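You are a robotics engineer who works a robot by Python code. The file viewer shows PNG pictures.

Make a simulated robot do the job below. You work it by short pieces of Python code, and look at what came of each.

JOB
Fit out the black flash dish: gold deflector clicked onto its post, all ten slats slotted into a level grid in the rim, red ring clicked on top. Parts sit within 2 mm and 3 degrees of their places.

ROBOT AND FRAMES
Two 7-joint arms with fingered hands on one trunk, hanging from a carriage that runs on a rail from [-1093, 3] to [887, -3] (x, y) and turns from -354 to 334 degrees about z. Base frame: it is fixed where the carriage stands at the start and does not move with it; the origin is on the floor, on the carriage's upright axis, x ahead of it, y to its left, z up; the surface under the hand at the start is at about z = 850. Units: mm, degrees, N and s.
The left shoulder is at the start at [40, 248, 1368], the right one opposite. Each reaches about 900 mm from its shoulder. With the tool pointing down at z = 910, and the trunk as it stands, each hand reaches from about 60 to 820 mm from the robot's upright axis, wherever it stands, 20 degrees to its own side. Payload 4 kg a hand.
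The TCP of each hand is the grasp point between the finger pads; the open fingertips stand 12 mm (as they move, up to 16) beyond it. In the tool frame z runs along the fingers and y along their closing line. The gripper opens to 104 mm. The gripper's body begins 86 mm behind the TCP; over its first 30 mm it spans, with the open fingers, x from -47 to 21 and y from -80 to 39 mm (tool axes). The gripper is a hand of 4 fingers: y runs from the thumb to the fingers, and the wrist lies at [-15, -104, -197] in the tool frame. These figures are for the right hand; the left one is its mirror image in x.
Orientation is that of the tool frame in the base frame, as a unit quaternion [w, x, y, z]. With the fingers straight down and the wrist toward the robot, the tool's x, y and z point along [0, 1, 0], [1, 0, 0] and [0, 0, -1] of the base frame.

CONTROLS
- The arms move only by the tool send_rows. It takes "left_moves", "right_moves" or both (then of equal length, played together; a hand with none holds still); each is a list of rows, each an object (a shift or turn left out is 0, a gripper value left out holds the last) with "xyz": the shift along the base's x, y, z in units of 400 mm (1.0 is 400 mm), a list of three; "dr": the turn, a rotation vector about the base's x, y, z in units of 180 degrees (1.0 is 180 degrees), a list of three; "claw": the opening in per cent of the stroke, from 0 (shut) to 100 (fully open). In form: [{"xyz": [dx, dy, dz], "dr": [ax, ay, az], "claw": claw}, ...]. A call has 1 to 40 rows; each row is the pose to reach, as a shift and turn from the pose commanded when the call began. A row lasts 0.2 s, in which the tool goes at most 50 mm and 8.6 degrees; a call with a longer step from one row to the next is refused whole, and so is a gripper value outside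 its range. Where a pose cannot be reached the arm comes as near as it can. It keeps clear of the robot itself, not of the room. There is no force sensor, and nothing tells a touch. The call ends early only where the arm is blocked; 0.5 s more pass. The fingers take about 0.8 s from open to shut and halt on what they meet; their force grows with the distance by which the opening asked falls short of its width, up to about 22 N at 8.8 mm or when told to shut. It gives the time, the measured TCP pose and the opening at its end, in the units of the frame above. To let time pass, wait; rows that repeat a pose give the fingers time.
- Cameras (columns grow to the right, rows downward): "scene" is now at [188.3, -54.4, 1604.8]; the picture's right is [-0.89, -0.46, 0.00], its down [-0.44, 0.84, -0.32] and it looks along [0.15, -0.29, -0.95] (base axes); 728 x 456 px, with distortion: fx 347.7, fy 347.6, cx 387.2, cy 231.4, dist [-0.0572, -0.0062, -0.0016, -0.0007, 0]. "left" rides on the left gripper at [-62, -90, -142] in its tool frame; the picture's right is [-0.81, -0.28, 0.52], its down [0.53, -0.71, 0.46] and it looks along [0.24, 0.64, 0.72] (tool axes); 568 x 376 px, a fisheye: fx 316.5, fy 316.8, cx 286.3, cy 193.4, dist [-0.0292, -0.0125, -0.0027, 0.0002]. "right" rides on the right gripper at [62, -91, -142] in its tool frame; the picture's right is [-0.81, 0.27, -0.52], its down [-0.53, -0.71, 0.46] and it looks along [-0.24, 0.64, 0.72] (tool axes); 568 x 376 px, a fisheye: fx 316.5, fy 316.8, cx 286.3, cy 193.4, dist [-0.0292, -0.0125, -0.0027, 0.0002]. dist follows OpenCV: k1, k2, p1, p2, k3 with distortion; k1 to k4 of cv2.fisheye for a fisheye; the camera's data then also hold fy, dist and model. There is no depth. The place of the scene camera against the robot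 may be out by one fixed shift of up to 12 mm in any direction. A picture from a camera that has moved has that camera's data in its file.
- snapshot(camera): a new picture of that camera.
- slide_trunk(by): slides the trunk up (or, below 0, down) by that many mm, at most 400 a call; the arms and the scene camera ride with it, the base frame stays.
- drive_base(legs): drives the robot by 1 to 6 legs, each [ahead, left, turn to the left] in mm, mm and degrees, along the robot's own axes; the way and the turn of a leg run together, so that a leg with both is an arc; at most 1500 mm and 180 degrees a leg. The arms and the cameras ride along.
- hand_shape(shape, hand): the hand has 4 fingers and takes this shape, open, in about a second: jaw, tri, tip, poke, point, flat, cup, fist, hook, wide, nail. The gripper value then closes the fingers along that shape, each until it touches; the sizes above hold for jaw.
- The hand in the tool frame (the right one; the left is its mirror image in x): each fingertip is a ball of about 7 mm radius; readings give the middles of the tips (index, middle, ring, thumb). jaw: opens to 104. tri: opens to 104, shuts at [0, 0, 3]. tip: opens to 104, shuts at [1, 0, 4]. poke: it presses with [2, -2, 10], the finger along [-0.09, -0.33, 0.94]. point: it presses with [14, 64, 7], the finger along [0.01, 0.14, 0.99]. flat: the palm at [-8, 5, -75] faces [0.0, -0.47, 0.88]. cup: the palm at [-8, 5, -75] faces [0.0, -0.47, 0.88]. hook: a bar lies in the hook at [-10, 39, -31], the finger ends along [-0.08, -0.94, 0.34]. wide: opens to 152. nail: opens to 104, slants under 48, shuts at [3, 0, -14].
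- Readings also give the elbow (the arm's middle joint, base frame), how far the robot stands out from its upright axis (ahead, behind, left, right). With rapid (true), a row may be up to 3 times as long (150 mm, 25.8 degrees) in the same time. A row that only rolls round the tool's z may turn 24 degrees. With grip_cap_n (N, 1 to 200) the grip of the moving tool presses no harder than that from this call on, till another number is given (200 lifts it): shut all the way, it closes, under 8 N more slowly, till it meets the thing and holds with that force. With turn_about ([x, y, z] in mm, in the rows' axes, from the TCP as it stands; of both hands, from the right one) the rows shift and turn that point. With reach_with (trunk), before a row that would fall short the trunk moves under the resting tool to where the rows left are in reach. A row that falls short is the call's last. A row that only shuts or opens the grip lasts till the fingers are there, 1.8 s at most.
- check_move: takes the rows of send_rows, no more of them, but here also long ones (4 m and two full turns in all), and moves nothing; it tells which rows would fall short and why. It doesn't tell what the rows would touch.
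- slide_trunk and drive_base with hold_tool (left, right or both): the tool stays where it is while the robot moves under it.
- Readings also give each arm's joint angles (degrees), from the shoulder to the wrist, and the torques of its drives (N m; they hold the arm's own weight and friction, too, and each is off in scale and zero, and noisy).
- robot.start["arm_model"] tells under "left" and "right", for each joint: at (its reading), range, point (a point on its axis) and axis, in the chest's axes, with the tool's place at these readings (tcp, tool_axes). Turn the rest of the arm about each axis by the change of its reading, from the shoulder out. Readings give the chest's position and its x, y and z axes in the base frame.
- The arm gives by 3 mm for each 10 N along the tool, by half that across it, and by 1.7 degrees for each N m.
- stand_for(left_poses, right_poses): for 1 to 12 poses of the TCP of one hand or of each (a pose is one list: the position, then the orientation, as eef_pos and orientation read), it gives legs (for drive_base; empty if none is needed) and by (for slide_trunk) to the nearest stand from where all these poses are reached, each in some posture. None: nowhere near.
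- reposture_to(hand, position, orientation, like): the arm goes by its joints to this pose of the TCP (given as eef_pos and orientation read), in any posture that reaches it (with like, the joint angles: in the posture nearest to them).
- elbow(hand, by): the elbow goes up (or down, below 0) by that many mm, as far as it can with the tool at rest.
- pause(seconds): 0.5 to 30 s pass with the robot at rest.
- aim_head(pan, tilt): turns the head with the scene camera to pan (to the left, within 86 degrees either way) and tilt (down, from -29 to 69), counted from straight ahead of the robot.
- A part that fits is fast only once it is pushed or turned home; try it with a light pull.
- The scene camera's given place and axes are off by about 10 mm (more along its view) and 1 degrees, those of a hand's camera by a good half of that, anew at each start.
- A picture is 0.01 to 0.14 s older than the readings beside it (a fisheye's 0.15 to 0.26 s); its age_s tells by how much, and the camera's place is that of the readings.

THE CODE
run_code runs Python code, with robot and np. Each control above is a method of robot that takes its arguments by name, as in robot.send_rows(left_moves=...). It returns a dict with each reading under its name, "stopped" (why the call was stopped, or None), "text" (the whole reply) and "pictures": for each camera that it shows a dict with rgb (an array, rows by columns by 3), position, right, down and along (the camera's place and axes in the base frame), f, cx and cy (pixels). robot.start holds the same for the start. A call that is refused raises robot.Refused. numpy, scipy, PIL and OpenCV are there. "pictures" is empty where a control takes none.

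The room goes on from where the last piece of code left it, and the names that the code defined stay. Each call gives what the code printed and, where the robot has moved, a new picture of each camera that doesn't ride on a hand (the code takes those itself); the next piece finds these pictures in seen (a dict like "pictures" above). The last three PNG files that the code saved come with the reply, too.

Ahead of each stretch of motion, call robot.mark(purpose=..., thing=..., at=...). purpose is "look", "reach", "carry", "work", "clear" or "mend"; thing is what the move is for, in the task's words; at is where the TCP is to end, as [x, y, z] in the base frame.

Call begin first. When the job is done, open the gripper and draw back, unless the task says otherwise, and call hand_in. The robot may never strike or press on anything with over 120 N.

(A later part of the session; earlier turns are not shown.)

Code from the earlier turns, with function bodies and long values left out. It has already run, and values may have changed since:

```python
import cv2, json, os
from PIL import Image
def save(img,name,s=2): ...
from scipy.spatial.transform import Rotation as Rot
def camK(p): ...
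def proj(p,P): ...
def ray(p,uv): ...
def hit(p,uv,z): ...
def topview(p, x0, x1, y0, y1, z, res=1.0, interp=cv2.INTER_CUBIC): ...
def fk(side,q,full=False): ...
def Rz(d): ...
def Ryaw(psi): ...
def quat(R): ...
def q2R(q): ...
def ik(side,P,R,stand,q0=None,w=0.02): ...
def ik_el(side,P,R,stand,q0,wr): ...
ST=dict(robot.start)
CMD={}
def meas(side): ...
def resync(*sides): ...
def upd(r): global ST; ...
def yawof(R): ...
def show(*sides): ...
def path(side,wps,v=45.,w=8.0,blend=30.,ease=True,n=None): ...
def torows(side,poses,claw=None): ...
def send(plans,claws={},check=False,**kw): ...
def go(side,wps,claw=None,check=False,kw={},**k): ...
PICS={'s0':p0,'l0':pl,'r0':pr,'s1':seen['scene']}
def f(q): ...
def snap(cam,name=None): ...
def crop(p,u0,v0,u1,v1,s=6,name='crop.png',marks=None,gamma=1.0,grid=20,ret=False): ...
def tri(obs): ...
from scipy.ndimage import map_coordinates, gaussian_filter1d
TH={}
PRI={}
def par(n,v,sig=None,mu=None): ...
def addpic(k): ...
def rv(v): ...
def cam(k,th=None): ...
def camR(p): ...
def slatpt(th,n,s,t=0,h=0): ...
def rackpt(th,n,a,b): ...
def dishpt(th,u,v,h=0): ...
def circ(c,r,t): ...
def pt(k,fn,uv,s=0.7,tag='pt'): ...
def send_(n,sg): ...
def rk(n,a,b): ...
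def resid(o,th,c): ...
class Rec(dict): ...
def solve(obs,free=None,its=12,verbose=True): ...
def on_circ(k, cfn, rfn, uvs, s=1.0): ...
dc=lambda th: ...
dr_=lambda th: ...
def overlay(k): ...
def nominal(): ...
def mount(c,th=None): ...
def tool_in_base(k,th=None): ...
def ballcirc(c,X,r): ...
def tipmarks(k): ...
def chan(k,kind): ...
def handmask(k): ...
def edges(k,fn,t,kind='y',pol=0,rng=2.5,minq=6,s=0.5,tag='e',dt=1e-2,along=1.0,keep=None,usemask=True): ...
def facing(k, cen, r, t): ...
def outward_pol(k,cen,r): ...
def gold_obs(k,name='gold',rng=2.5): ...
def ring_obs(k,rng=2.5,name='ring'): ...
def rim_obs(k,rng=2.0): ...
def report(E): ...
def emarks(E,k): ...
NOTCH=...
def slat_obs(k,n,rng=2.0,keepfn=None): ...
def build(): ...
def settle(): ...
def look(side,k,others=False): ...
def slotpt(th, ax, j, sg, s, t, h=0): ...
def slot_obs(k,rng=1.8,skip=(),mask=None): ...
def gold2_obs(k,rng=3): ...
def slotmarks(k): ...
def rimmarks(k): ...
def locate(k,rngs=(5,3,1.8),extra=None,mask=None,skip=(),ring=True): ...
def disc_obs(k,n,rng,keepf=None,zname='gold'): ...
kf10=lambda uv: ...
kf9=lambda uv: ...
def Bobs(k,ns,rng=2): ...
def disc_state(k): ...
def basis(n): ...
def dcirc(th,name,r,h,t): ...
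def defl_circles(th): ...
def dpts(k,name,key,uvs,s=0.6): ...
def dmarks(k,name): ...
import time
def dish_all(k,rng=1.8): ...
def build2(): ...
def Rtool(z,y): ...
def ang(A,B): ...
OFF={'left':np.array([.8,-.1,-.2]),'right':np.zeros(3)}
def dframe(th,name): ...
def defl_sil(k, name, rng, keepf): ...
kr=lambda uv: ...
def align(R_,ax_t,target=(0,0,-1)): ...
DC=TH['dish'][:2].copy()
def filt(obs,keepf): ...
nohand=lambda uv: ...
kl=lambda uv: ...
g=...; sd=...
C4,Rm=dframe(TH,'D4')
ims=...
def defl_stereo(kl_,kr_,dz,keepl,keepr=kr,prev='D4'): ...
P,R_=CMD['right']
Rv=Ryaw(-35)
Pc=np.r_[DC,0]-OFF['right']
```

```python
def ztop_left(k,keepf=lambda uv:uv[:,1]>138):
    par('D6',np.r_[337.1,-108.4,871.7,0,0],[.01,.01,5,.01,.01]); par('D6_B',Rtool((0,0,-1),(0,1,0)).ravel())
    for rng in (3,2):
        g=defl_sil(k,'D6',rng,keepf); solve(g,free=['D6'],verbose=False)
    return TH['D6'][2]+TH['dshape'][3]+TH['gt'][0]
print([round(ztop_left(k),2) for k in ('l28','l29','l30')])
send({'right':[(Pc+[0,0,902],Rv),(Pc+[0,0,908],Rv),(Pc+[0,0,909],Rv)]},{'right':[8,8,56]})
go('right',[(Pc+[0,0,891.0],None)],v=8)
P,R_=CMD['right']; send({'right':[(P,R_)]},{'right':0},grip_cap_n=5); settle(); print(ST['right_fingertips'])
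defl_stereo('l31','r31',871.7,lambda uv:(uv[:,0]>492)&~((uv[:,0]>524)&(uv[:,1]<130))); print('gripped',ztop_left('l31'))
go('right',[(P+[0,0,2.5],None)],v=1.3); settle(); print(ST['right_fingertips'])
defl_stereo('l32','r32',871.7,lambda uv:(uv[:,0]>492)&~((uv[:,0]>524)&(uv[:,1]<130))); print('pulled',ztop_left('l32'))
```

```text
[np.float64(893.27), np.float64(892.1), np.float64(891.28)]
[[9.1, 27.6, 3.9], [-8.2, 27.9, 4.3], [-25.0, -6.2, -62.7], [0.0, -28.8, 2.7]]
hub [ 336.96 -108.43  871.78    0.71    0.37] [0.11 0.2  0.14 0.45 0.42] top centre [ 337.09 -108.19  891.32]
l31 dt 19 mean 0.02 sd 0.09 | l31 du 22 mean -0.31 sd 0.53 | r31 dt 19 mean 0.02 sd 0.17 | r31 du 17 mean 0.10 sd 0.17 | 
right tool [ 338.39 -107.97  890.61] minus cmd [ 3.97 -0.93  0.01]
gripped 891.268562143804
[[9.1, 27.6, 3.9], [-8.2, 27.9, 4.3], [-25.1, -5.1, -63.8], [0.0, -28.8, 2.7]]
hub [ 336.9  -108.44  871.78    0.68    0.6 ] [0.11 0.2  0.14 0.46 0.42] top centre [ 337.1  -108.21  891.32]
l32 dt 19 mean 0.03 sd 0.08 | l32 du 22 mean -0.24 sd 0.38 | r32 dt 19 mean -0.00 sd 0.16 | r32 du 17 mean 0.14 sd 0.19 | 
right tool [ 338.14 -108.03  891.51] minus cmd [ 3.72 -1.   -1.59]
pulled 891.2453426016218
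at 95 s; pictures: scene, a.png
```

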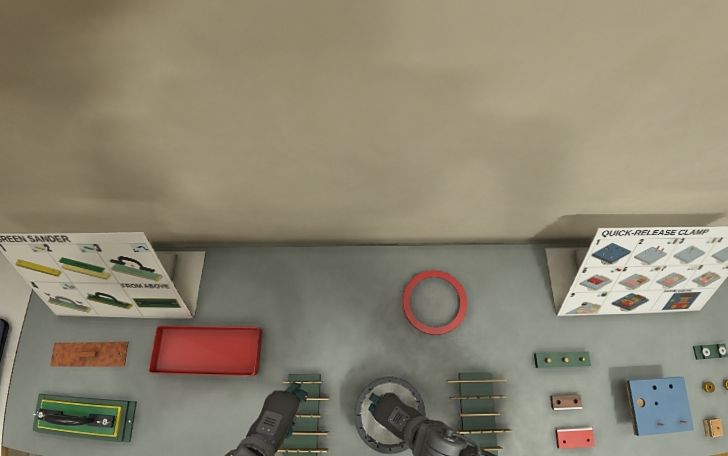

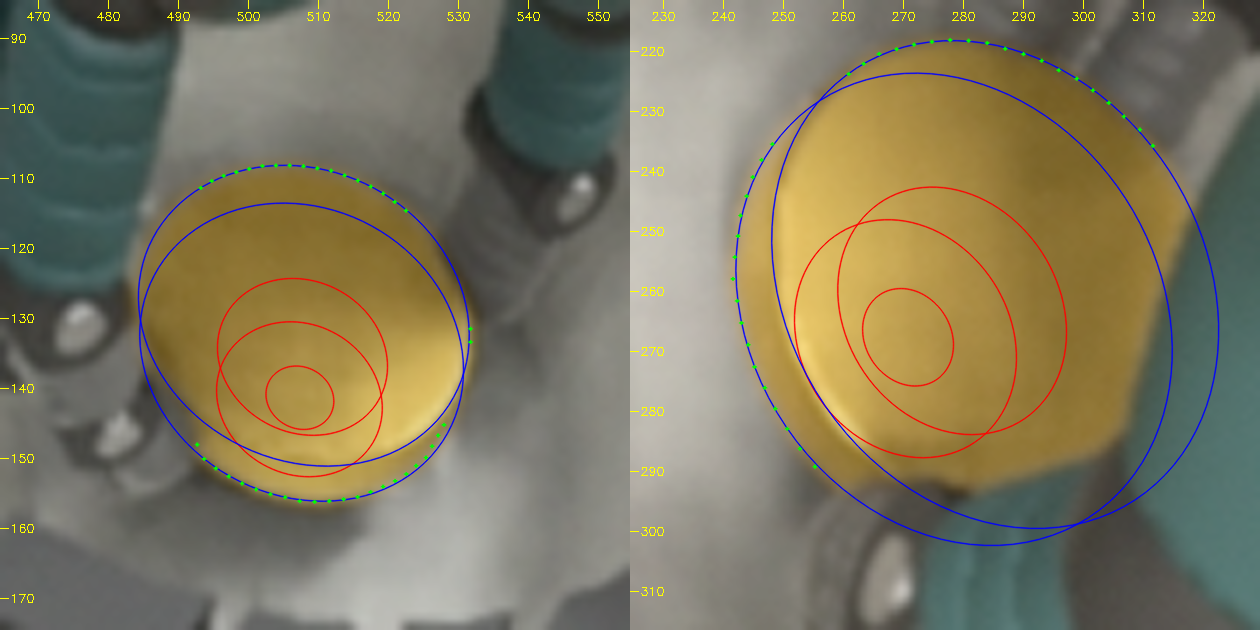

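```python
KIND={'A1':'S','A2':'M','A3':'S','A4':'M','A5':'M','B1':'L','B2':'M','B3':'S','B4':'L','B5':'S'}
par('sd',[25,3.25,4.2,12.5],[3,.5,1,2])     # height, thickness, notch width, notch depth
par('sl',[146.8,134.8,95.6],[2,2,2])
def slen(th,n): return th['sl']['LMS'.index(KIND[n])]
def spose(th,pn):
    v=th[pn]; return v[:3],th[pn+'_B'].reshape(3,3)@rv(v[3:6])     # origin: middle of the top face; x along, z up
def newpose(pn,C_,B,sig=(3,3,3,2,2,2)):
    par(pn,np.r_[C_,0,0,0],sig); par(pn+'_B',np.array(B).ravel())
def sloc(th,pn,X):
    C_,Rm=spose(th,pn); return C_+np.asarray(X,float)@Rm.T
def notches(th,n): return np.arange(-(NOTCH[n][1]//2),NOTCH[n][1]//2+1)*th['dg'][2]
def rgbf(k):
    p=PICS[k]
    if 'rgbf' not in p:
        from scipy.ndimage import spline_filter
        p['rgbf']=[spline_filter(p['rgb'][...,i].astype(float),3,mode='nearest') for i in range(3)]
    return p['rgbf']
def edges_c(k,fn,t,inside,rng=1.5,minq=5,s=0.4,tag='e',along=0.7,keep=None,test='tan',dt=0.02):
    """colour edge near the predicted contour; inside: 3D direction toward the slat's face"""
    c=cam(k); t=np.asarray(t,float)
    if len(t)==0: return []
    X=fn(TH,t); uv=proj(c,X); tg=proj(c,fn(TH,t+dt))-uv; tg/=np.linalg.norm(tg,axis=1)[:,None]+1e-12; n=np.c_[-tg[:,1],tg[:,0]]
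    n*=-np.sign((n*(proj(c,X+inside*.1)-uv)).sum(1))[:,None]      # n points outward
    o=np.arange(-rng-1.5,rng+1.51,0.1); prof=0
    for a in (-along,0,along):
        q=uv[:,None]+n[:,None]*o[None,:,None]+a*tg[:,None]
        prof=prof+np.stack([map_coordinates(ch,[q[...,1],q[...,0]],order=3,mode='nearest',prefilter=False) for ch in rgbf(k)],-1)/3
    G=gaussian_filter1d(prof,3,axis=1,order=1)*10; g=np.linalg.norm(G,axis=2)/np.sqrt(3)
    if test=='bright': g=np.maximum(-G.mean(2),0)
    gi=g[:,15:-15]; oo=o[15:-15]; pk=np.zeros_like(gi,bool); pk[:,1:-1]=(gi[:,1:-1]>=gi[:,:-2])&(gi[:,1:-1]>gi[:,2:])
    sc=np.where(pk,gi*np.exp(-0.5*(oo/rng)**2),0); j=sc.argmax(1); i=np.arange(len(j)); q=gi[i,j]; off=oo[j]
    jj=np.clip(j,1,gi.shape[1]-2); den=gi[i,jj-1]-2*gi[i,jj]+gi[i,jj+1]; off=off+0.05*(gi[i,jj-1]-gi[i,jj+1])/np.where(den<-1e-9,den,-1e9)
    ok=(sc.max(1)>0)&(q>minq)&(uv[:,0]>3)&(uv[:,0]<564)&(uv[:,1]>3)&(uv[:,1]<372)
    ci=prof[i,j]; co=prof[i,j+30]; tan=lambda c_:(c_[:,0]-c_[:,2])/(c_.sum(1)/3+12)
    ok&=tan(ci)>0.24
    if test=='tan': ok&=tan(co)<tan(ci)-0.08
    if test=='bright': ok&=tan(co)>0.2
    if keep is not None: ok&=keep(X,uv)
    if ok.sum()==0: return []
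    tt=t[ok]; return [(k,(lambda th:fn(th,tt)),(uv+n*off[:,None])[ok],n[ok],s,tag)]
def slat_edges(k,n,pn,rng=1.5,keep=None,step=2.5):
    C_,Rm=spose(TH,pn); cl=Rm.T@(cam(k)['position']-C_); Hh,tk,nw,nd=TH['sd']; L_=slen(TH,n); up=NOTCH[n][0]=='up'; out=[]
    f=1 if cl[1]>0 else -1; D=np.linalg.norm(cl); mpp=D/316; ex,ey,ez=Rm.T
    face_px=Hh*abs(cl[1])/D/mpp
    s=np.arange(-L_/2+2,L_/2-1.9,step); s=s-s.mean(); nt=notches(TH,n); solid=np.min(np.abs(s[:,None]-nt),1)>nw/2+1.2*mpp+.8
    st=s[solid] if up else s; sb=s if up else s[solid]
    P=lambda x,y,z:np.stack(np.broadcast_arrays(x,y,z),-1)
    def add(fn,t,ins,tag,**kw): out.extend(edges_c(k,lambda th,t:sloc(th,pn,fn(th,t)),t,ins,rng,tag=tag,keep=keep,**kw))
    add(lambda th,t:P(t,-f*th['sd'][1]/2,0),st,f*ey,'topfar')
    if face_px>3:
        add(lambda th,t:P(t,f*th['sd'][1]/2,0),st,-f*ey,'topnear',test='bright',s=0.6)
        add(lambda th,t:P(t,f*th['sd'][1]/2,-th['sd'][0]),sb,ez,'bottom')
    zz=np.arange(2.,Hh-1.9,2.)
    for e in (1,-1):
        vis=e*cl[0]>L_/2      # end face turned to the camera
        de=cl-[e*L_/2,0,0]; 
        if not vis: add(lambda th,t,e=e:P(e*slen(th,n)/2,t,0),np.array([-.6,.6]),-e*ex,'topend%+d'%e,along=.3,s=.6)
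        else: add(lambda th,t,e=e:P(e*slen(th,n)/2,t,-th['sd'][0]),np.array([-.6,.6]),ez,'botend%+d'%e,along=.3,s=.6)
        if Hh*np.hypot(de[0],de[1])/np.linalg.norm(de)/mpp>8:
            if vis: add(lambda th,t,e=e:P(e*slen(th,n)/2,-f*th['sd'][1]/2,-t),zz,f*ey,'end%+d'%e)
            elif face_px>5: add(lambda th,t,e=e:P(e*slen(th,n)/2,f*th['sd'][1]/2,-t),zz,-e*ex,'end%+d'%e)
    if face_px>8:
        for i,x in enumerate(nt):
            sg=1 if cl[0]>x else -1   # the notch edge nearer the camera hides its own wall
            z=np.arange(2.,nd-2.5,2.); z=z if up else Hh-z
            add(lambda th,t,i=i,sg=sg:P(notches(th,n)[i]+sg*th['sd'][2]/2,f*th['sd'][1]/2,-t),z,sg*ex,'notch',test='any',s=0.7)
    return out
def slat_marks(k,n,pn,col=(255,0,0)):
    C_,Rm=spose(TH,pn); c=cam(k); cl=Rm.T@(c['position']-C_); Hh,tk,nw,nd=TH['sd']; L_=slen(TH,n); up=NOTCH[n][0]=='up'; f=1 if cl[1]>0 else -1
    pr=[(-L_/2,0)]
    for x in notches(TH,n): pr+=[(x-nw/2,0),(x-nw/2,nd),(x+nw/2,nd),(x+nw/2,0)]
    pr+=[(L_/2,0),(L_/2,Hh),(-L_/2,Hh),(-L_/2,0)]; pr=np.array(pr); z=-pr[:,1] if up else pr[:,1]-Hh
    def dens(X): return np.concatenate([np.linspace(a,b,12) for a,b in zip(X[:-1],X[1:])])
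    h=L_/2; F=dens(np.c_[pr[:,0],np.full(len(z),f*tk/2),z]); Tp=dens(np.array([(-h,f*tk/2,0),(-h,-f*tk/2,0),(h,-f*tk/2,0),(h,f*tk/2,0)]))
    return [(proj(c,sloc(TH,pn,X)),col,'l') for X in (F,Tp)]
RZ=880.67
for n in KIND: newpose('P'+n,[TH[n][0],TH[n][1],RZ],Rz(-.37),(2,1,.4,1,.3,.4))
rackkeep=lambda X,uv:~((X[:,2]<864)&((np.abs(X[:,0]-551)<46)|(np.abs(X[:,0]-121.5)<46)))
def handkeep(k): 
    m=handmask(k); return lambda X,uv:(m[np.clip(uv[:,1].round().astype(int),0,375),np.clip(uv[:,0].round().astype(int),0,567)]==0)
def rack_edges(k,ns,rng):
    hk=handkeep(k); return [o for n in ns for o in slat_edges(k,n,'P'+n,rng,keep=lambda X,uv:rackkeep(X,uv)&hk(X,uv))]
As=('A1','A2','A3','A4','A5'); Bs=('B1','B2','B3','B4','B5')
for rng in (3,2,1.5):
    ES=rack_edges('l6',As,rng)+rack_edges('l27',As,rng)+rack_edges('l3',As,rng)+rack_edges('l11',Bs,rng)+rack_edges('r2',Bs[:2],rng)+rack_edges('r27',As,rng)
    solve(ES,free=['sd','sl']+['P'+n for n in KIND],verbose=rng==1.5,its=6)
def summary(E):
    d={}
    for o in E: d.setdefault((o[0],o[5].split(',')[0][:7] if o[5][:3] not in('slo','end') or '+' in o[5] or o[5][3]=='-' else o[5][:3]),[]).extend(resid(o,TH,cam(o[0]))*o[4])
    print(' | '.join('%s %s n%d %.2f/%.2f'%(k[0],k[1],len(v),np.mean(v),np.std(v)) for k,v in d.items()))
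summary(ES)
crop(PICS['l6'],400,40,568,280,5,'a.png',gamma=0.7,grid=10,marks=[m for n in As for m in slat_marks('l6',n,'P'+n)]+emarks(ES,'l6'))
crop(PICS['l11'],300,0,530,120,6,'b.png',gamma=0.8,grid=10,marks=[m for n in Bs for m in slat_marks('l11',n,'P'+n)]+emarks(ES,'l11'))
crop(PICS['l27'],250,210,490,376,6,'c.png',gamma=0.8,grid=10,marks=[m for n in As for m in slat_marks('l27',n,'P'+n)]+emarks(ES,'l27'))
```

```text
PA1 [ 550.88 -175.43  881.1    -1.41   -0.24    0.03] +- [0.1  0.03 0.09 0.48 0.15 0.06]
PA2 [ 550.97 -137.63  880.9     0.37   -0.01   -0.04] +- [0.05 0.02 0.05 0.12 0.07 0.02]
PA3 [551.57 -99.73 880.78  -0.9   -0.13  -0.1 ] +- [0.07 0.03 0.07 0.3  0.13 0.05]
PA4 [551.66 -61.91 880.87  -0.12  -0.07  -0.01] +- [0.11 0.03 0.08 0.2  0.11 0.04]
PA5 [552.02 -24.22 880.96  -0.1   -0.08  -0.07] +- [0.12 0.07 0.18 0.31 0.21 0.1 ]
PB1 [ 121.82 -173.02  879.79    0.28   -0.71    0.12] +- [0.24 0.08 0.12 0.34 0.14 0.1 ]
PB2 [ 122.24 -134.97  880.53   -0.64    0.09    0.04] +- [0.19 0.09 0.14 0.35 0.15 0.09]
PB3 [123.   -96.89 880.71   0.23  -0.09   0.08] +- [0.5  0.22 0.36 0.55 0.21 0.12]
PB4 [122.8  -58.89 880.6    0.18  -0.25   0.15] +- [0.49 0.15 0.38 0.25 0.24 0.08]
PB5 [123.08 -20.88 880.57  -0.12  -0.12  -0.11] +- [0.88 0.08 0.38 0.56 0.28 0.11]
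sd [24.92  3.2   4.31 12.5 ] +- [0.11 0.02 0.16 2.  ]
sl [146.15 133.72  95.22] +- [0.49 0.1  0.11]
l6 topfar n136 0.06/0.13 | l6 botend+ n3 0.48/0.09 | l6 topend- n10 0.13/0.18 | l6 topnear n111 0.07/0.14 | l6 bottom n21 0.03/0.10 | l6 topend+ n2 1.18/0.03 | l6 end+1 n11 -0.12/0.10 | l6 end-1 n44 -0.03/0.27 | l6 notch n31 -0.05/0.39 | l27 topfar n124 0.07/0.13 | l27 topnear n116 -0.12/0.09 | l27 botend- n4 -0.30/0.18 | l27 end-1 n33 -0.12/0.43 | l27 notch n24 -0.08/0.65 | l27 bottom n14 -0.05/0.23 | l27 topend+ n3 0.66/0.40 | l27 end+1 n22 0.17/0.20 | l27 topend- n6 -0.49/0.30 | l3 topfar n162 -0.01/0.09 | l3 topend+ n6 0.12/0.33 | l3 topend- n10 0.50/0.26 | l3 topnear n136 -0.01/0.09 | l3 bottom n23 0.08/0.10 | l3 end+1 n10 -0.46/0.09 | l3 end-1 n33 0.39/0.28 | l3 notch n22 0.45/0.27 | l11 topfar n189 0.23/0.60 | l11 topnear n157 0.11/0.30 | l11 bottom n45 -0.01/0.32 | l11 botend+ n7 -0.20/0.28 | l11 end+1 n52 -0.02/0.26 | l11 end-1 n28 0.03/0.16 | l11 notch n29 -0.06/0.26 | l11 topend- n4 0.05/0.20 | r2 topfar n62 -0.05/0.13 | r2 topnear n40 -0.19/0.13 | r2 bottom n6 0.12/0.21 | r2 topend+ n2 0.52/0.04 | r2 botend+ n2 0.91/0.11 | r27 topfar n181 -0.17/0.14 | r27 topnear n155 -0.16/0.15 | r27 topend+ n5 0.10/0.45 | r27 end+1 n33 0.15/0.18 | r27 botend- n8 -0.32/0.69 | r27 end-1 n53 -0.10/0.22 | r27 notch n11 -0.02/0.45 | r27 bottom n17 0.30/0.36
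at 95 s; pictures: a.png, b.png, c.png
```

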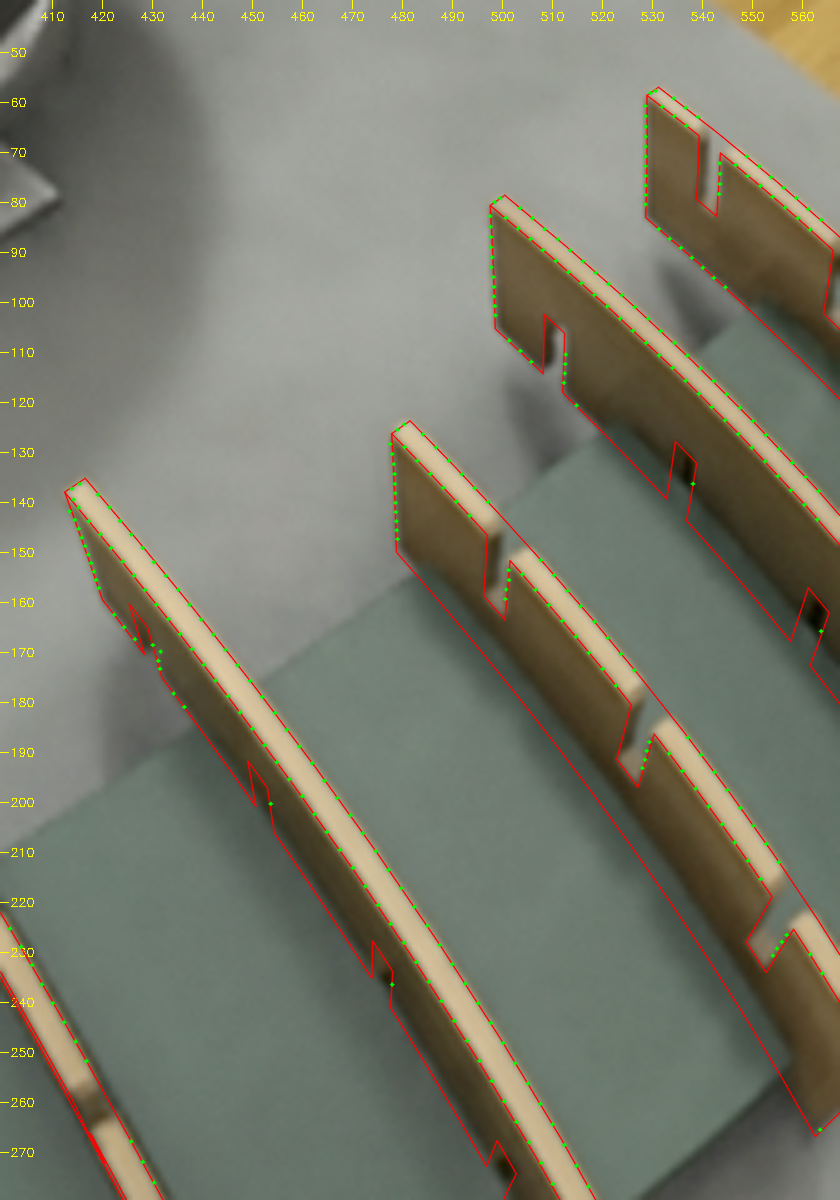

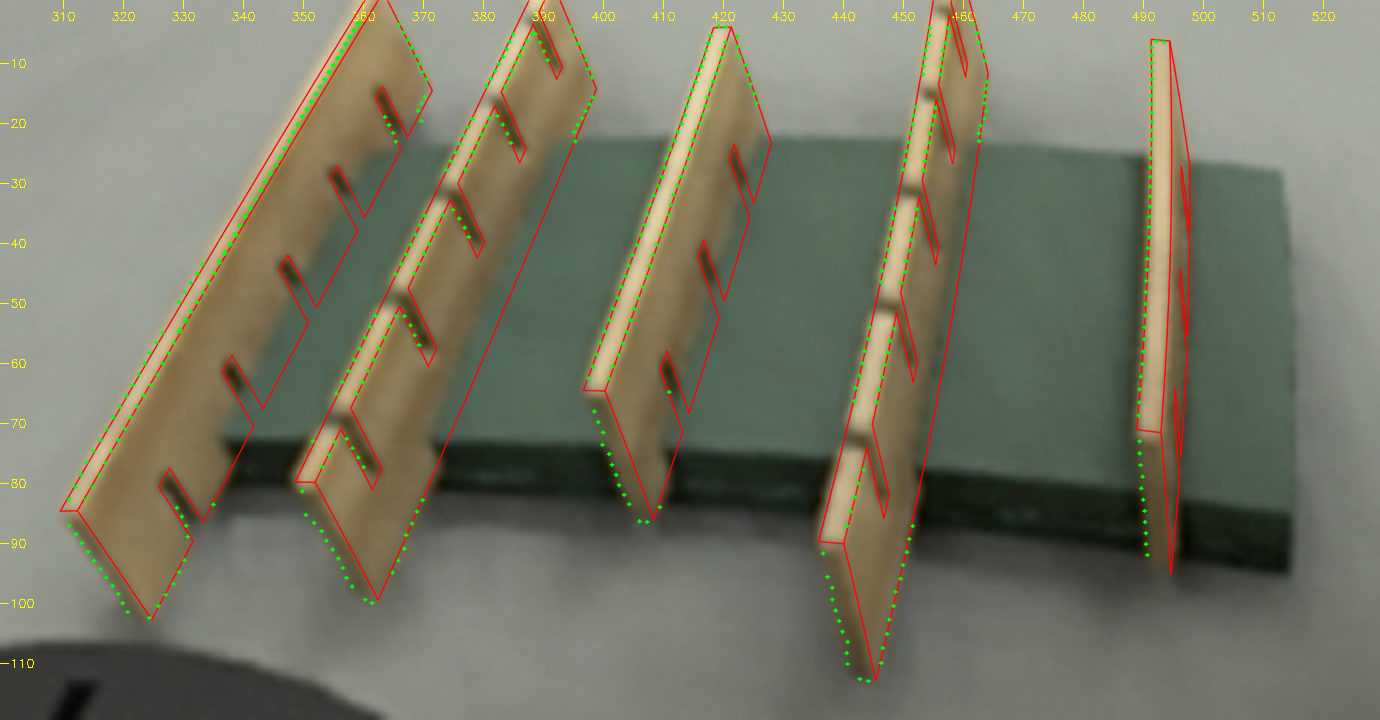

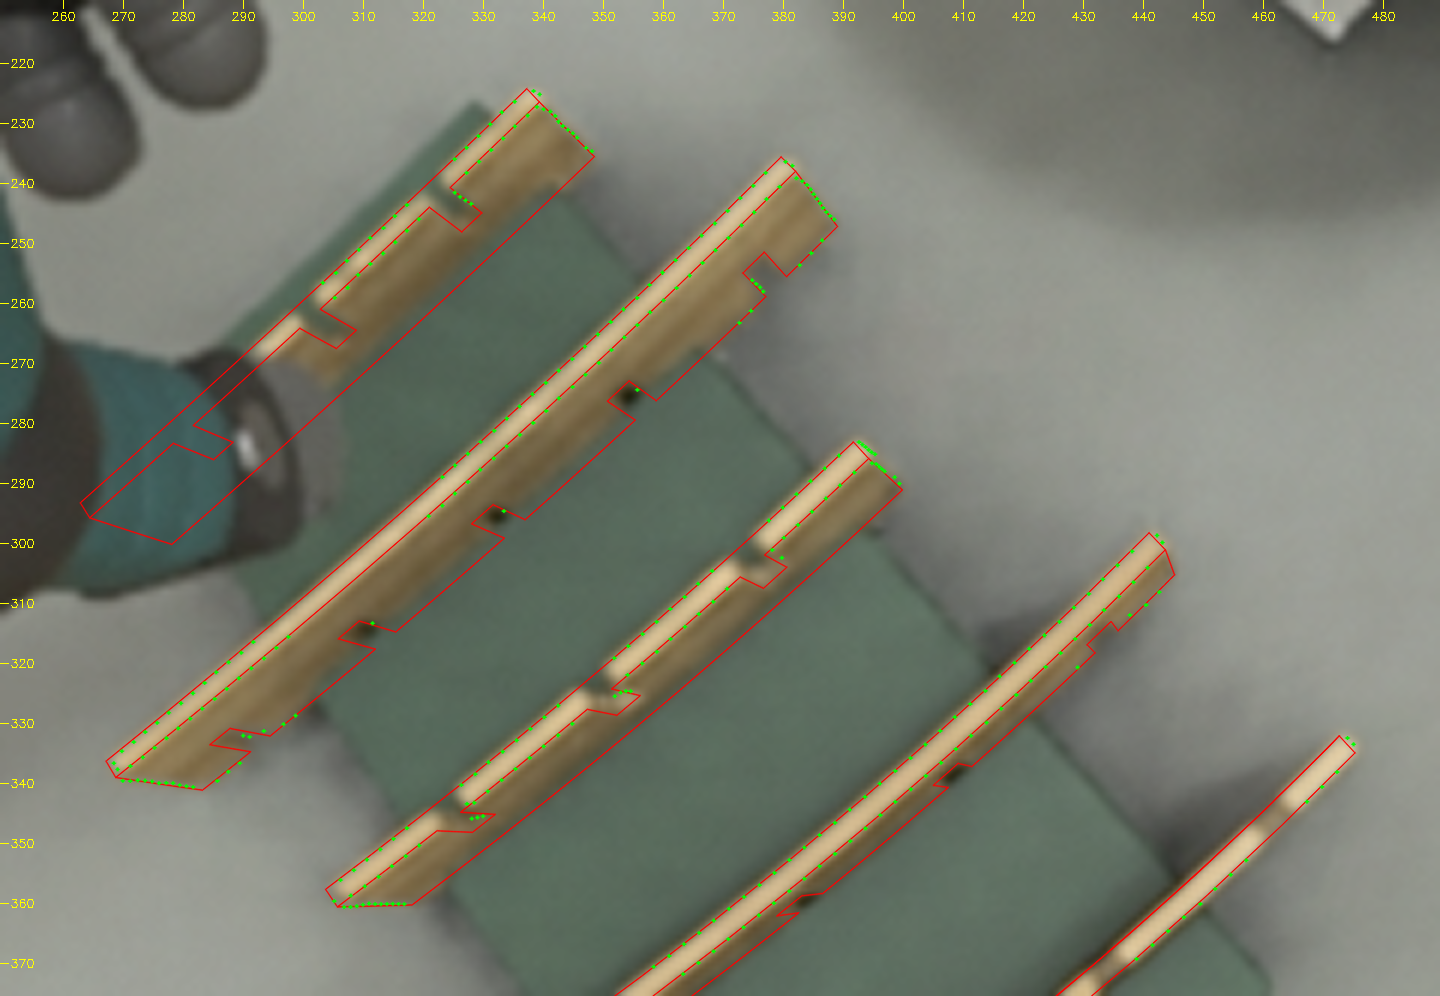

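```python
BY=-0.39
WAIT={'right':(np.array([188,-195,950.]),Ryaw(-20)),'left':(np.array([486,-200,950.]),Ryaw(-160))}
def grasp_pose(side,n,s_off,h=0,depth=5.0):
    C_,Rm=spose(TH,'P'+n); yaw=np.degrees(np.arctan2(Rm[1,0],Rm[0,0]))
    return np.r_[(C_+Rm[:,0]*s_off)[:2],RZ+0.2-depth+3.5+h],Ryaw(-90+yaw)
robot.mark(purpose='clear',thing='gold deflector',at=[188,-195,950])
P,R_=CMD['right']
send({'right':[(P+[0,0,-2],R_)]},{'right':56})
Pg,Rg=grasp_pose('left','A1',13.5,h=18)
robot.mark(purpose='reach',thing='short slat, notches up',at=[float(x) for x in Pg])
pr_=path('right',[(P+[0,0,80],None),(WAIT['right'][0]+[30,20,25],None),WAIT['right']],v=35,blend=25)
pl_=path('left',[(Pg+[0,0,25]-OFF['left']*0,Rg),(Pg,Rg)],n=len(pr_))
send({'left':pl_,'right':pr_},{'right':[56,56,56,18],'left':17}); settle(); show()
look('left','l33'); look('right','r33')
crop(PICS['l33'],130,100,568,376,3,'a.png',gamma=0.8,marks=[m for n in As for m in slat_marks('l33',n,'P'+n)]+tipmarks('l33')+rimmarks('l33'))
crop(PICS['r33'],0,0,400,376,3,'b.png',gamma=0.7,marks=rimmarks('r33')+slotmarks('r33')+[m for n in Bs for m in slat_marks('r33',n,'P'+n)])
```

```text
left meas [ 564.1 -174.9  896.7] cmd [ 564.38 -175.51  897.37] yaw -90.23 zaxis(deg) [ 0. -0.] w 15.6 q [-51.6, 11.6, -8.1, 106.1, -25.1, -19.3, 36.2] el [645.7, 185.0, 1326.7]
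right meas [ 189.4 -195.2  949.5] cmd [ 188. -195.  950.] yaw -19.95 zaxis(deg) [-0.09 -0.07] w 18.2 q [5.9, 58.1, -75.2, 113.1, 22.7, -21.7, -1.6] el [-175.7, -62.5, 1357.4]
t 98.7 base [334.3, 0.5, -90.7] chest z 1549.9 out [249.0, 269.0, 371.0, 582.0]
at 99 s; pictures: scene, a.png, b.png
```

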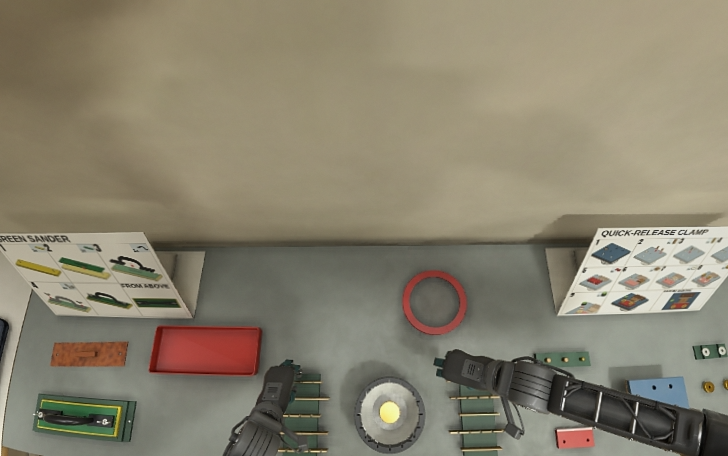

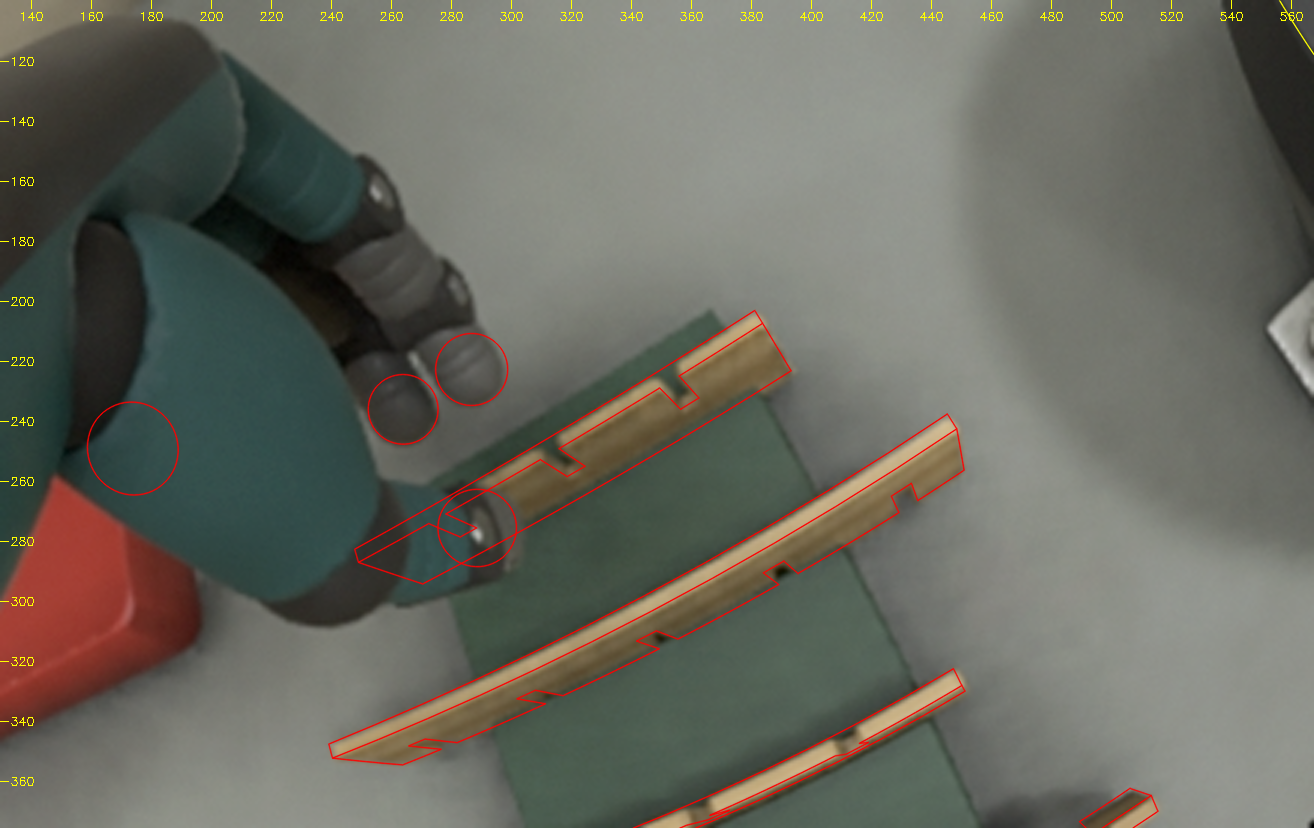

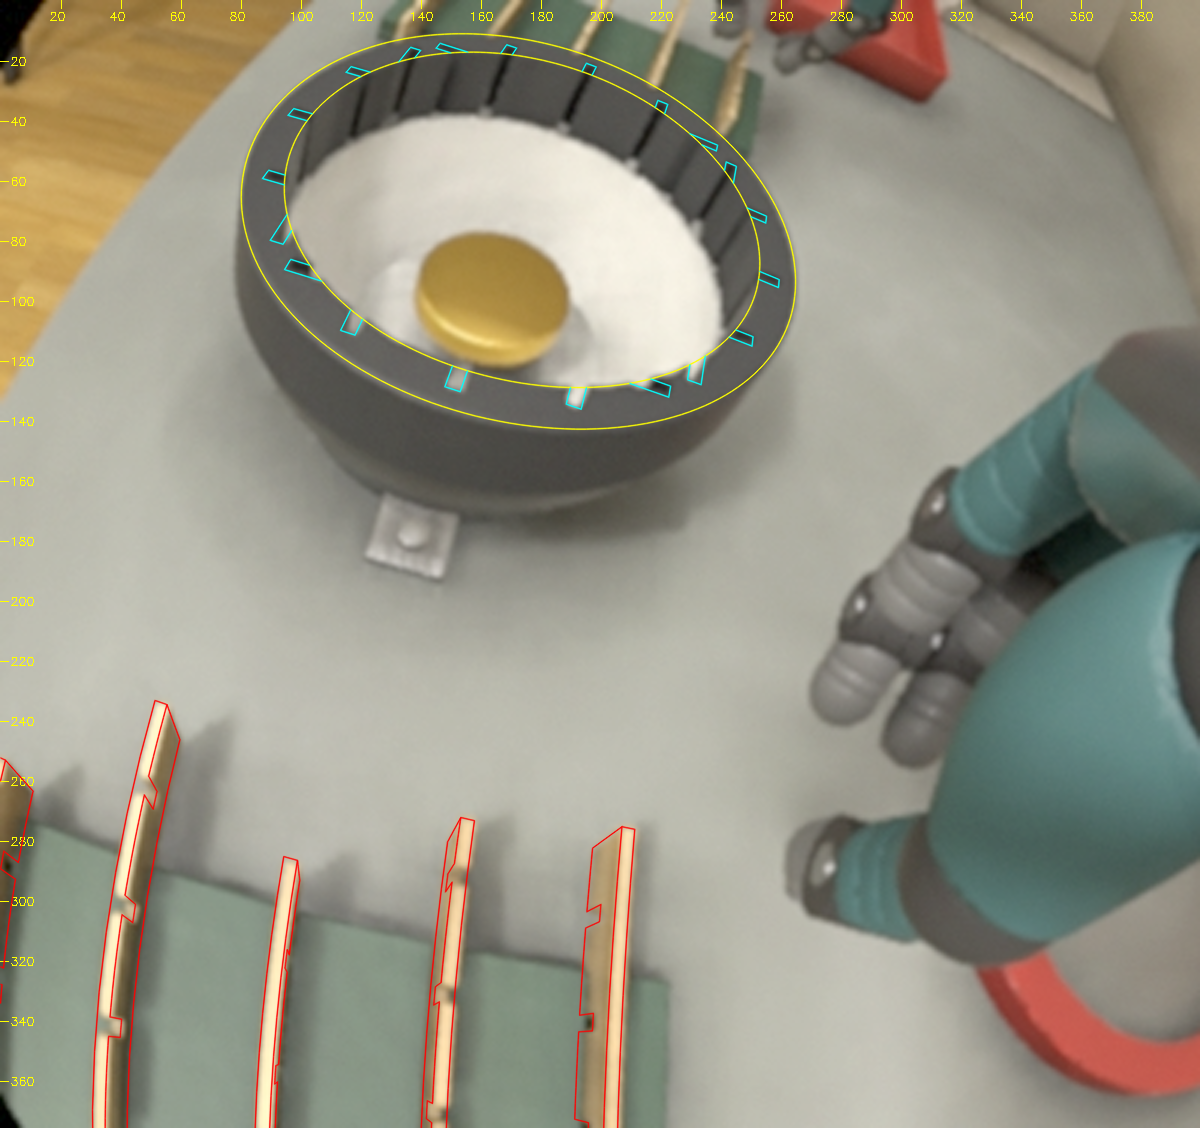

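```python
locate('r33',extra=lambda rng:rack_edges('r33',Bs,min(rng,3)))
locate('l33',extra=lambda rng:rack_edges('l33',As,min(rng,3)))
try:
    import matplotlib; matplotlib.use('Agg'); import matplotlib.pyplot as plt; HAVE=True
except Exception as e: HAVE=False; print(e)
img=np.full((900,1440,3),255,np.uint8); cols={'rimo':(255,0,0),'rimn':(0,150,0),'rimi':(0,0,255)}
for row,tagset in enumerate(('rimo','rimn','rimi')):
    y0=150+300*row; cv2.line(img,(0,y0),(1440,y0),(0,0,0),1)
    for d in (-.5,.5): cv2.line(img,(0,int(y0-d*200)),(1440,int(y0-d*200)),(200,200,200),1)
    for ki,k in enumerate(('l7','l9','l10','l11','l15','r27','r33','l27')):
        for o in rim_obs(k,1.8):
            if o[5]!=tagset: continue
            X=hit(cam(k),o[2],TH['dish'][2])-TH['dish'][:3]; r_=np.hypot(X[:,0],X[:,1])-TH['dg'][1 if tagset=='rimi' else 0]; a=np.degrees(np.arctan2(X[:,1],X[:,0]))%360
            col=[(255,0,0),(255,128,0),(200,200,0),(0,170,0),(0,200,200),(0,0,255),(200,0,200),(90,90,90)][ki]
            for aa,rr in zip(a,r_): cv2.circle(img,(int(aa*4),int(y0-np.clip(rr,-.74,.74)*200)),3,col,-1)
Image.fromarray(img).save('a.png')
# unwrap of the inner wall
def unwrap(k,a0,a1,r=67.7):
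    a=np.radians(np.arange(a0,a1,.2)); z=np.arange(2,-34,-.2); A_,Z=np.meshgrid(a,z)
    X=np.stack([TH['dish'][0]+r*np.cos(A_),TH['dish'][1]+r*np.sin(A_),TH['dish'][2]+Z],-1); uv=proj(cam(k),X.reshape(-1,3)).reshape(A_.shape+(2,)).astype(np.float32)
    im=cv2.remap(PICS[k]['rgb'],uv[...,0],uv[...,1],cv2.INTER_CUBIC); im=((im/255.)**0.55*255).astype(np.uint8)
    for d in (0,25): cv2.line(im,(0,int((2+d)*5)),(im.shape[1],int((2+d)*5)),(255,0,0),1)
    return im
Image.fromarray(np.vstack([unwrap('l7',130,330),unwrap('l10',130,330),unwrap('l15',130,330),unwrap('r33',-100,100),unwrap('l11',-110,90)])).save('b.png')
```

```text
No module named 'matplotlib'
at 99 s; pictures: a.png, b.png
```

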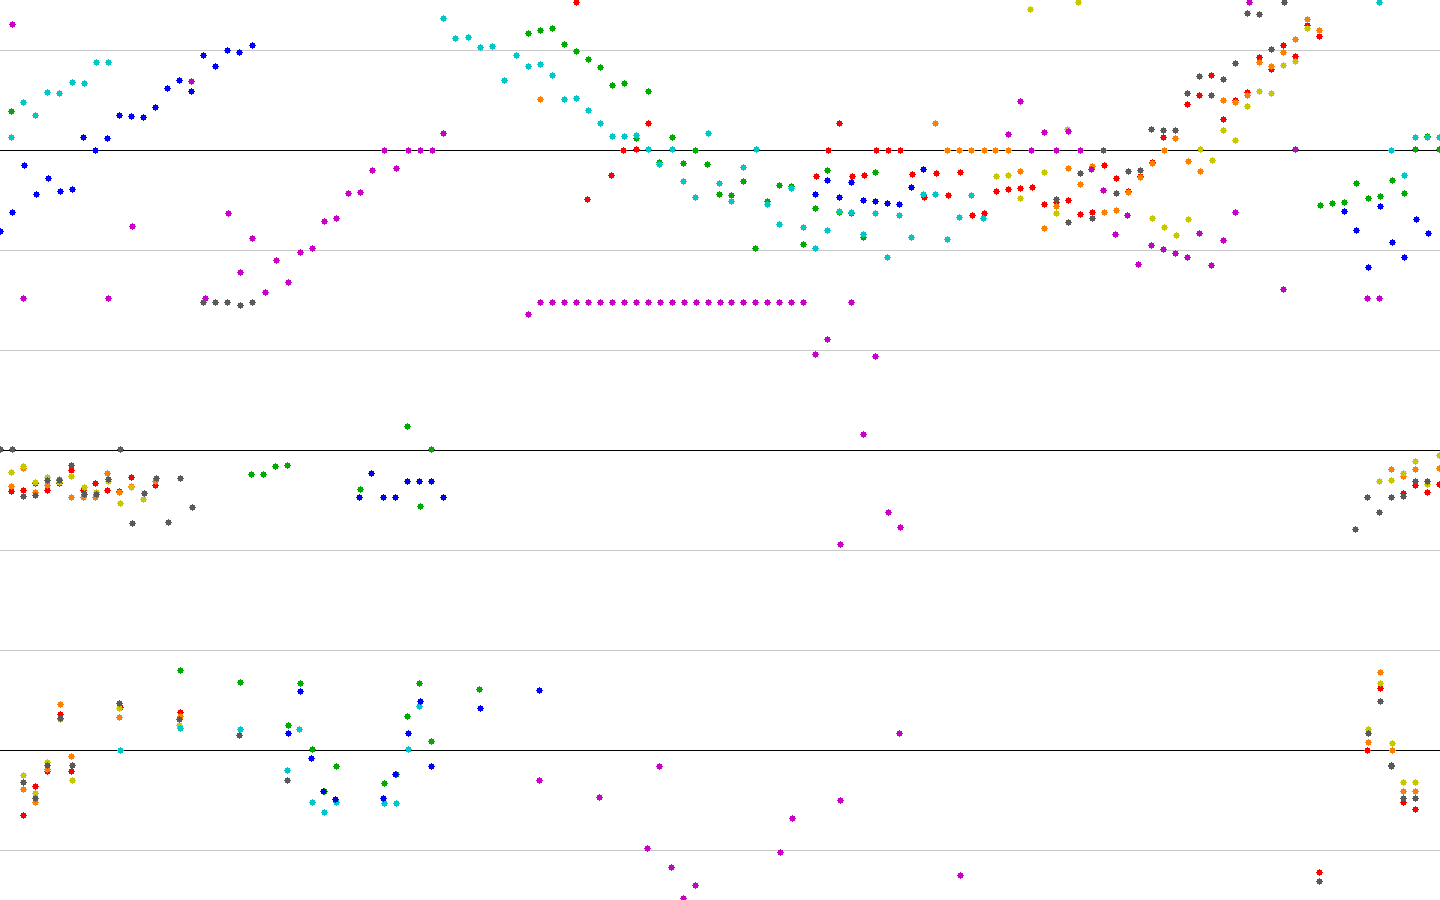

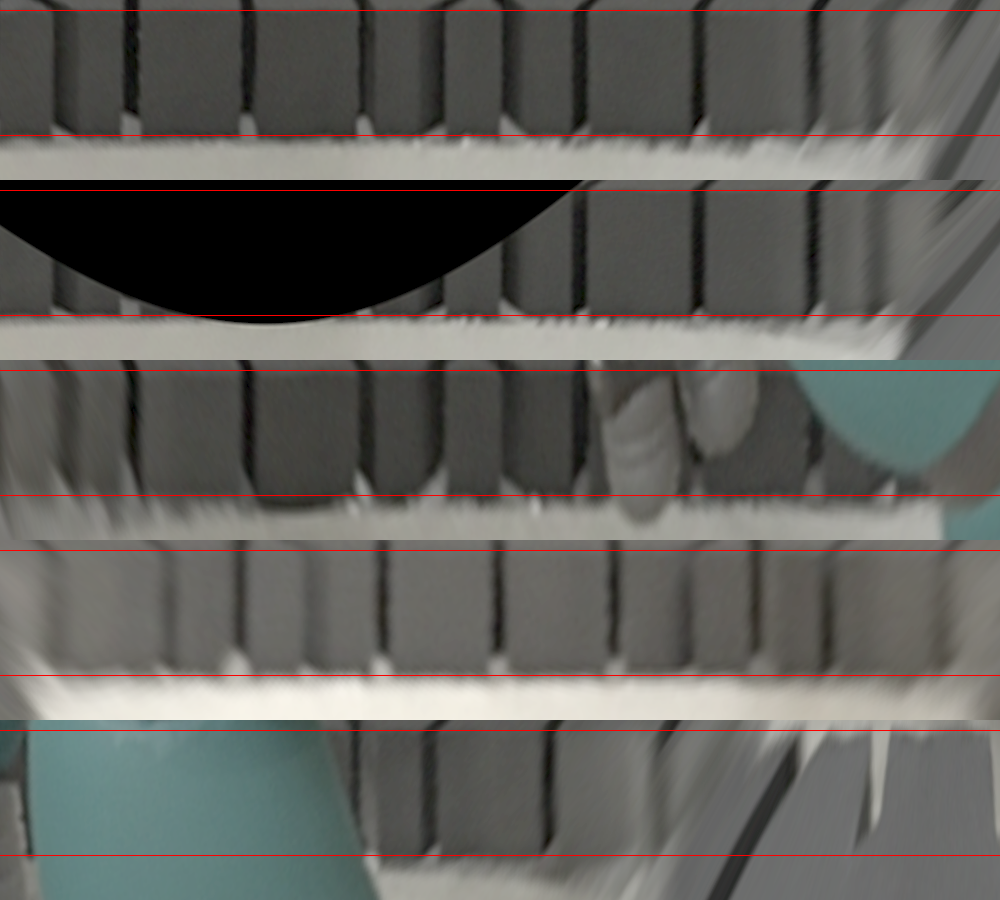

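```python
par('dg2',[79.8,1.0,78.9],[1,.7,1]); TH['dg'][1]=67.95; TH['dg'][0]=78.85
def inner_pt(th,t):
    a=(t%(np.pi/12))-np.pi/24; r_=th['dg'][1]*np.cos(np.pi/24)/np.cos(a); return dishpt(th,r_*np.cos(t),r_*np.sin(t))
def rim_obs(k,rng=2.0):
    t=np.radians(np.arange(0,360,3.)); D=TH['dish']; po=outward_pol(k,D,79); f=facing(k,D,79,t); c=cam(k)
    fo=lambda th,t:circ(th['dish'],th['dg'][0],t); fc=lambda th,t:circ(th['dish'][:3]-[0,0,th['dg2'][1]],th['dg2'][0],t); fn_=lambda th,t:circ(th['dish'],th['dg2'][2],t)
    a=proj(c,fo(TH,t)); b=proj(c,fc(TH,t)); tg=proj(c,fo(TH,t+.01))-a; outer=((b-a)*np.c_[-tg[:,1],tg[:,0]]).sum(1)*po>0
    o=edges(k,fo,t,'y',po,rng,keep=(f<-0.03)&~outer,tag='rimo',minq=6)+edges(k,fc,t,'y',po,rng,keep=(f<-0.03)&outer,tag='rimc',minq=6)
    o+=edges(k,fn_,t,'y',-po,rng,keep=f>0.2,tag='rimn',minq=3,s=0.8)
    t=np.radians(np.arange(0.75,360,1.5)); u=68*np.cos(t); v=68*np.sin(t); p_=TH['dg'][2]
    far=((np.abs((u+p_/2)%p_-p_/2)>3.6)|(np.abs(u)>58))&((np.abs((v+p_/2)%p_-p_/2)>3.6)|(np.abs(v)>58))
    o+=edges(k,inner_pt,t,'y',-po,rng,keep=(facing(k,D,68,t)>0.05)&far,tag='rimi',minq=8,s=0.7,dt=1e-3,along=.6)
    return o
def rimmarks(k):
    t=np.linspace(0,2*np.pi,241); return [(proj(cam(k),X),(255,255,0),'l') for X in (circ(TH['dish'],TH['dg'][0],t),inner_pt(TH,t))]
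def build3(rng=1.6):
    E=[]
    for k in ('l2','r2','l7','l9','l11','l15','r23','r33'): E+=ring_obs(k,rng)
    for k in ('l2','l3','r1','r2','l6','l7','l9','l10','l11','l15','l16','r27','r33'): E+=dish_all(k,rng)
    E+=filt(dish_all('l27',rng)+ring_obs('l27',rng),nohand)
    for k in ('l6','l27','l3','r27','l33','r0'): E+=rack_edges(k,As,rng)
    E+=rack_edges('l11',Bs,rng)+rack_edges('r2',Bs[:2],rng)+rack_edges('r33',Bs,rng)
    return E
for n in KIND: PRI['P'+n]=(TH['P'+n]*[1,1,0,0,0,0]+[0,0,RZ+.1,0,0,0],np.array([3,3,.3,1,.15,.4]))
t0=time.time()
for it in range(3):
    E=build3(2.0 if it==0 else 1.6); solve(E,verbose=(['dish','dg','dg2','slot','sd','sl','m_left','m_right','ring','rt']+['P'+n for n in KIND]) if it==2 else False,its=4)
print(time.time()-t0); summary([o for o in E if o[0] in('r33','l33','l11','r27')])
for k in ('l6','l7','l9','l10','l11','l15','l16','l27','l33','r23','r27','r33'):
    T,A=tool_in_base(k); print(k,'vision-cmd',T-PICS[k]['cmd'][0],'reading-cmd',PICS[k]['tcp'][0]-PICS[k]['cmd'][0],'rot',np.degrees(Rot.from_matrix(A@PICS[k]['cmd'][1].T).as_rotvec()))
```

```text
PA1 [ 550.49 -175.08  881.03    0.      0.      0.  ] +- [0.56 0.54 0.16 1.   0.15 0.4 ]
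PA2 [ 550.64 -137.43  880.8     0.     -0.     -0.  ] +- [0.54 0.54 0.13 1.   0.15 0.4 ]
PA3 [550.77 -99.55 880.71   0.    -0.     0.  ] +- [0.55 0.55 0.13 1.   0.15 0.4 ]
PA4 [550.87 -61.78 880.68  -0.    -0.     0.  ] +- [0.59 0.56 0.14 1.   0.15 0.4 ]
PA5 [551.62 -24.04 880.59  -0.    -0.    -0.  ] +- [0.63 0.59 0.2  1.   0.15 0.4 ]
PB1 [ 121.38 -172.97  879.76    0.     -0.      0.  ] +- [0.65 0.57 0.18 1.   0.15 0.4 ]
PB2 [ 122.42 -134.84  880.84    0.     -0.      0.  ] +- [0.64 0.57 0.17 1.   0.15 0.4 ]
PB3 [122.38 -97.   880.86   0.    -0.    -0.  ] +- [0.68 0.57 0.17 1.   0.15 0.4 ]
PB4 [123.61 -59.08 880.72   0.    -0.    -0.  ] +- [0.78 0.58 0.18 1.   0.15 0.4 ]
PB5 [123.08 -20.88 880.77   0.    -0.    -0.  ] +- [3.   3.   0.3  1.   0.15 0.4 ]
dg [78.44 67.82 26.91 73.  ] +- [   0.14    0.11    0.04 1000.  ]
dg2 [79.6   1.17 78.73] +- [0.13 0.08 0.13]
dish [ 337.08 -108.31  929.97   -0.35] +- [0.43 0.41 0.11 0.1 ]
m_left [ 0.08  1.02  3.33 -0.45  0.81  0.43] +- [0.49 0.48 0.52 0.07 0.06 0.08]
m_right [ 1.3  -0.24  7.27  0.41 -0.23 -0.26] +- [0.53 0.54 0.66 0.08 0.08 0.09]
ring [ 213.33 -372.36  863.39   85.29   67.21] +- [0.65 0.67 0.27 0.2  0.17]
rt [13.23] +- [0.27]
sd [22.7   3.24  4.33 12.5 ] +- [2.77 0.5  0.19 2.  ]
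sl [145.28 133.81  95.24] +- [0.68 0.42 0.46]
slot [ 3.54 73.63 67.66 48.17] +- [0.02 0.13 0.11 0.09]
103.42515683174133
l11 ringo n18 -0.12/0.07 | l11 ringi n11 0.14/0.12 | l11 ringb n9 -0.10/0.10 | r33 ringo n11 -0.19/0.21 | r33 ringi n8 -0.12/0.16 | r33 ringb n7 -0.12/0.10 | l11 rimo n12 -0.10/0.14 | l11 rimc n30 -0.03/0.16 | l11 rimn n7 -0.15/0.28 | l11 rimi n34 -0.10/0.17 | l11 slo n100 -0.01/0.32 | l11 end n19 0.08/0.24 | r27 rimo n11 -0.00/0.12 | r27 rimc n28 0.01/0.11 | r27 rimi n28 -0.05/0.13 | r27 slo n119 0.01/0.27 | r27 end n21 0.07/0.23 | r33 rimo n26 -0.08/0.35 | r33 rimc n28 0.14/0.09 | r33 rimn n9 -0.61/0.62 | r33 rimi n35 -0.06/0.34 | r33 slo n65 -0.03/0.50 | r33 end n20 0.12/0.23 | r27 topfar n183 -0.06/0.12 | r27 topnear n157 -0.19/0.16 | r27 topend+ n6 -0.01/0.40 | r27 end+1 n40 0.05/0.29 | r27 botend- n8 -0.23/0.58 | r27 end-1 n54 0.01/0.19 | r27 notch n16 0.23/0.76 | r27 bottom n15 0.08/0.32 | l33 topfar n84 0.09/0.08 | l33 topnear n84 0.20/0.12 | l33 topend- n8 -0.27/0.23 | l33 end-1 n33 0.06/0.28 | l33 notch n11 -0.18/0.35 | l33 bottom n14 0.07/0.21 | l33 topend+ n2 0.29/0.06 | l33 end+1 n11 0.15/0.43 | l11 topfar n153 0.05/0.45 | l11 topnear n157 -0.03/0.38 | l11 bottom n43 0.06/0.39 | l11 end+1 n42 -0.03/0.32 | l11 end-1 n29 -0.02/0.15 | l11 notch n48 0.10/0.54 | l11 botend+ n6 -0.11/0.22 | l11 topend- n2 -0.06/0.13 | r33 topfar n96 -0.00/0.12 | r33 topnear n96 0.03/0.11 | r33 bottom n26 -0.05/0.23 | r33 topend+ n8 0.19/0.14 | r33 end+1 n31 -0.04/0.42 | r33 notch n12 0.32/0.60
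l6 vision-cmd [1.29 0.24 0.11] reading-cmd [ 0.4  0.3 -0.3] rot [-0.29 -0.11  0.23]
l7 vision-cmd [-0.04 -0.44 -0.31] reading-cmd [ 1.3 -0.3 -0.8] rot [-0.18  0.04 -0.02]
l9 vision-cmd [ 0.4  -0.15  0.07] reading-cmd [ 1.2 -0.4 -0.2] rot [-0.17  0.06 -0.05]
l10 vision-cmd [ 0.66  0.08 -0.26] reading-cmd [ 1.9 -0.7  0.8] rot [-0.12  0.04 -0.07]
l11 vision-cmd [0.77 0.41 0.31] reading-cmd [ 0.2  1.4 -0.2] rot [-0.21  0.   -0.07]
l15 vision-cmd [ 1.37 -0.24  0.  ] reading-cmd [ 0.5 -0.2  1. ] rot [-0.21 -0.04 -0.04]
l16 vision-cmd [ 0.7   0.91 -0.11] reading-cmd [ 0.54  0.38 -0.27] rot [ 0.04  0.15 -0.08]
l27 vision-cmd [-1.1  -1.04 -0.76] reading-cmd [-0.6  0.9 -0.4] rot [-0.08  0.12  0.04]
l33 vision-cmd [-0.92 -1.09 -0.29] reading-cmd [-0.28  0.61 -0.67] rot [-0.   -0.06  0.12]
r23 vision-cmd [ 0.23 -2.06 -1.83] reading-cmd [ 0.6 -0.6  0.4] rot [-0.03 -0.05  0.18]
r27 vision-cmd [ 1.94 -1.62  1.02] reading-cmd [ 1.32 -0.05  2.11] rot [ 0.1  -0.09  0.22]
r33 vision-cmd [ 3.69 -0.35 -0.02] reading-cmd [ 1.4 -0.2 -0.5] rot [-0.    0.16  0.08]
at 99 s; pictures: none, as the robot has not moved
```

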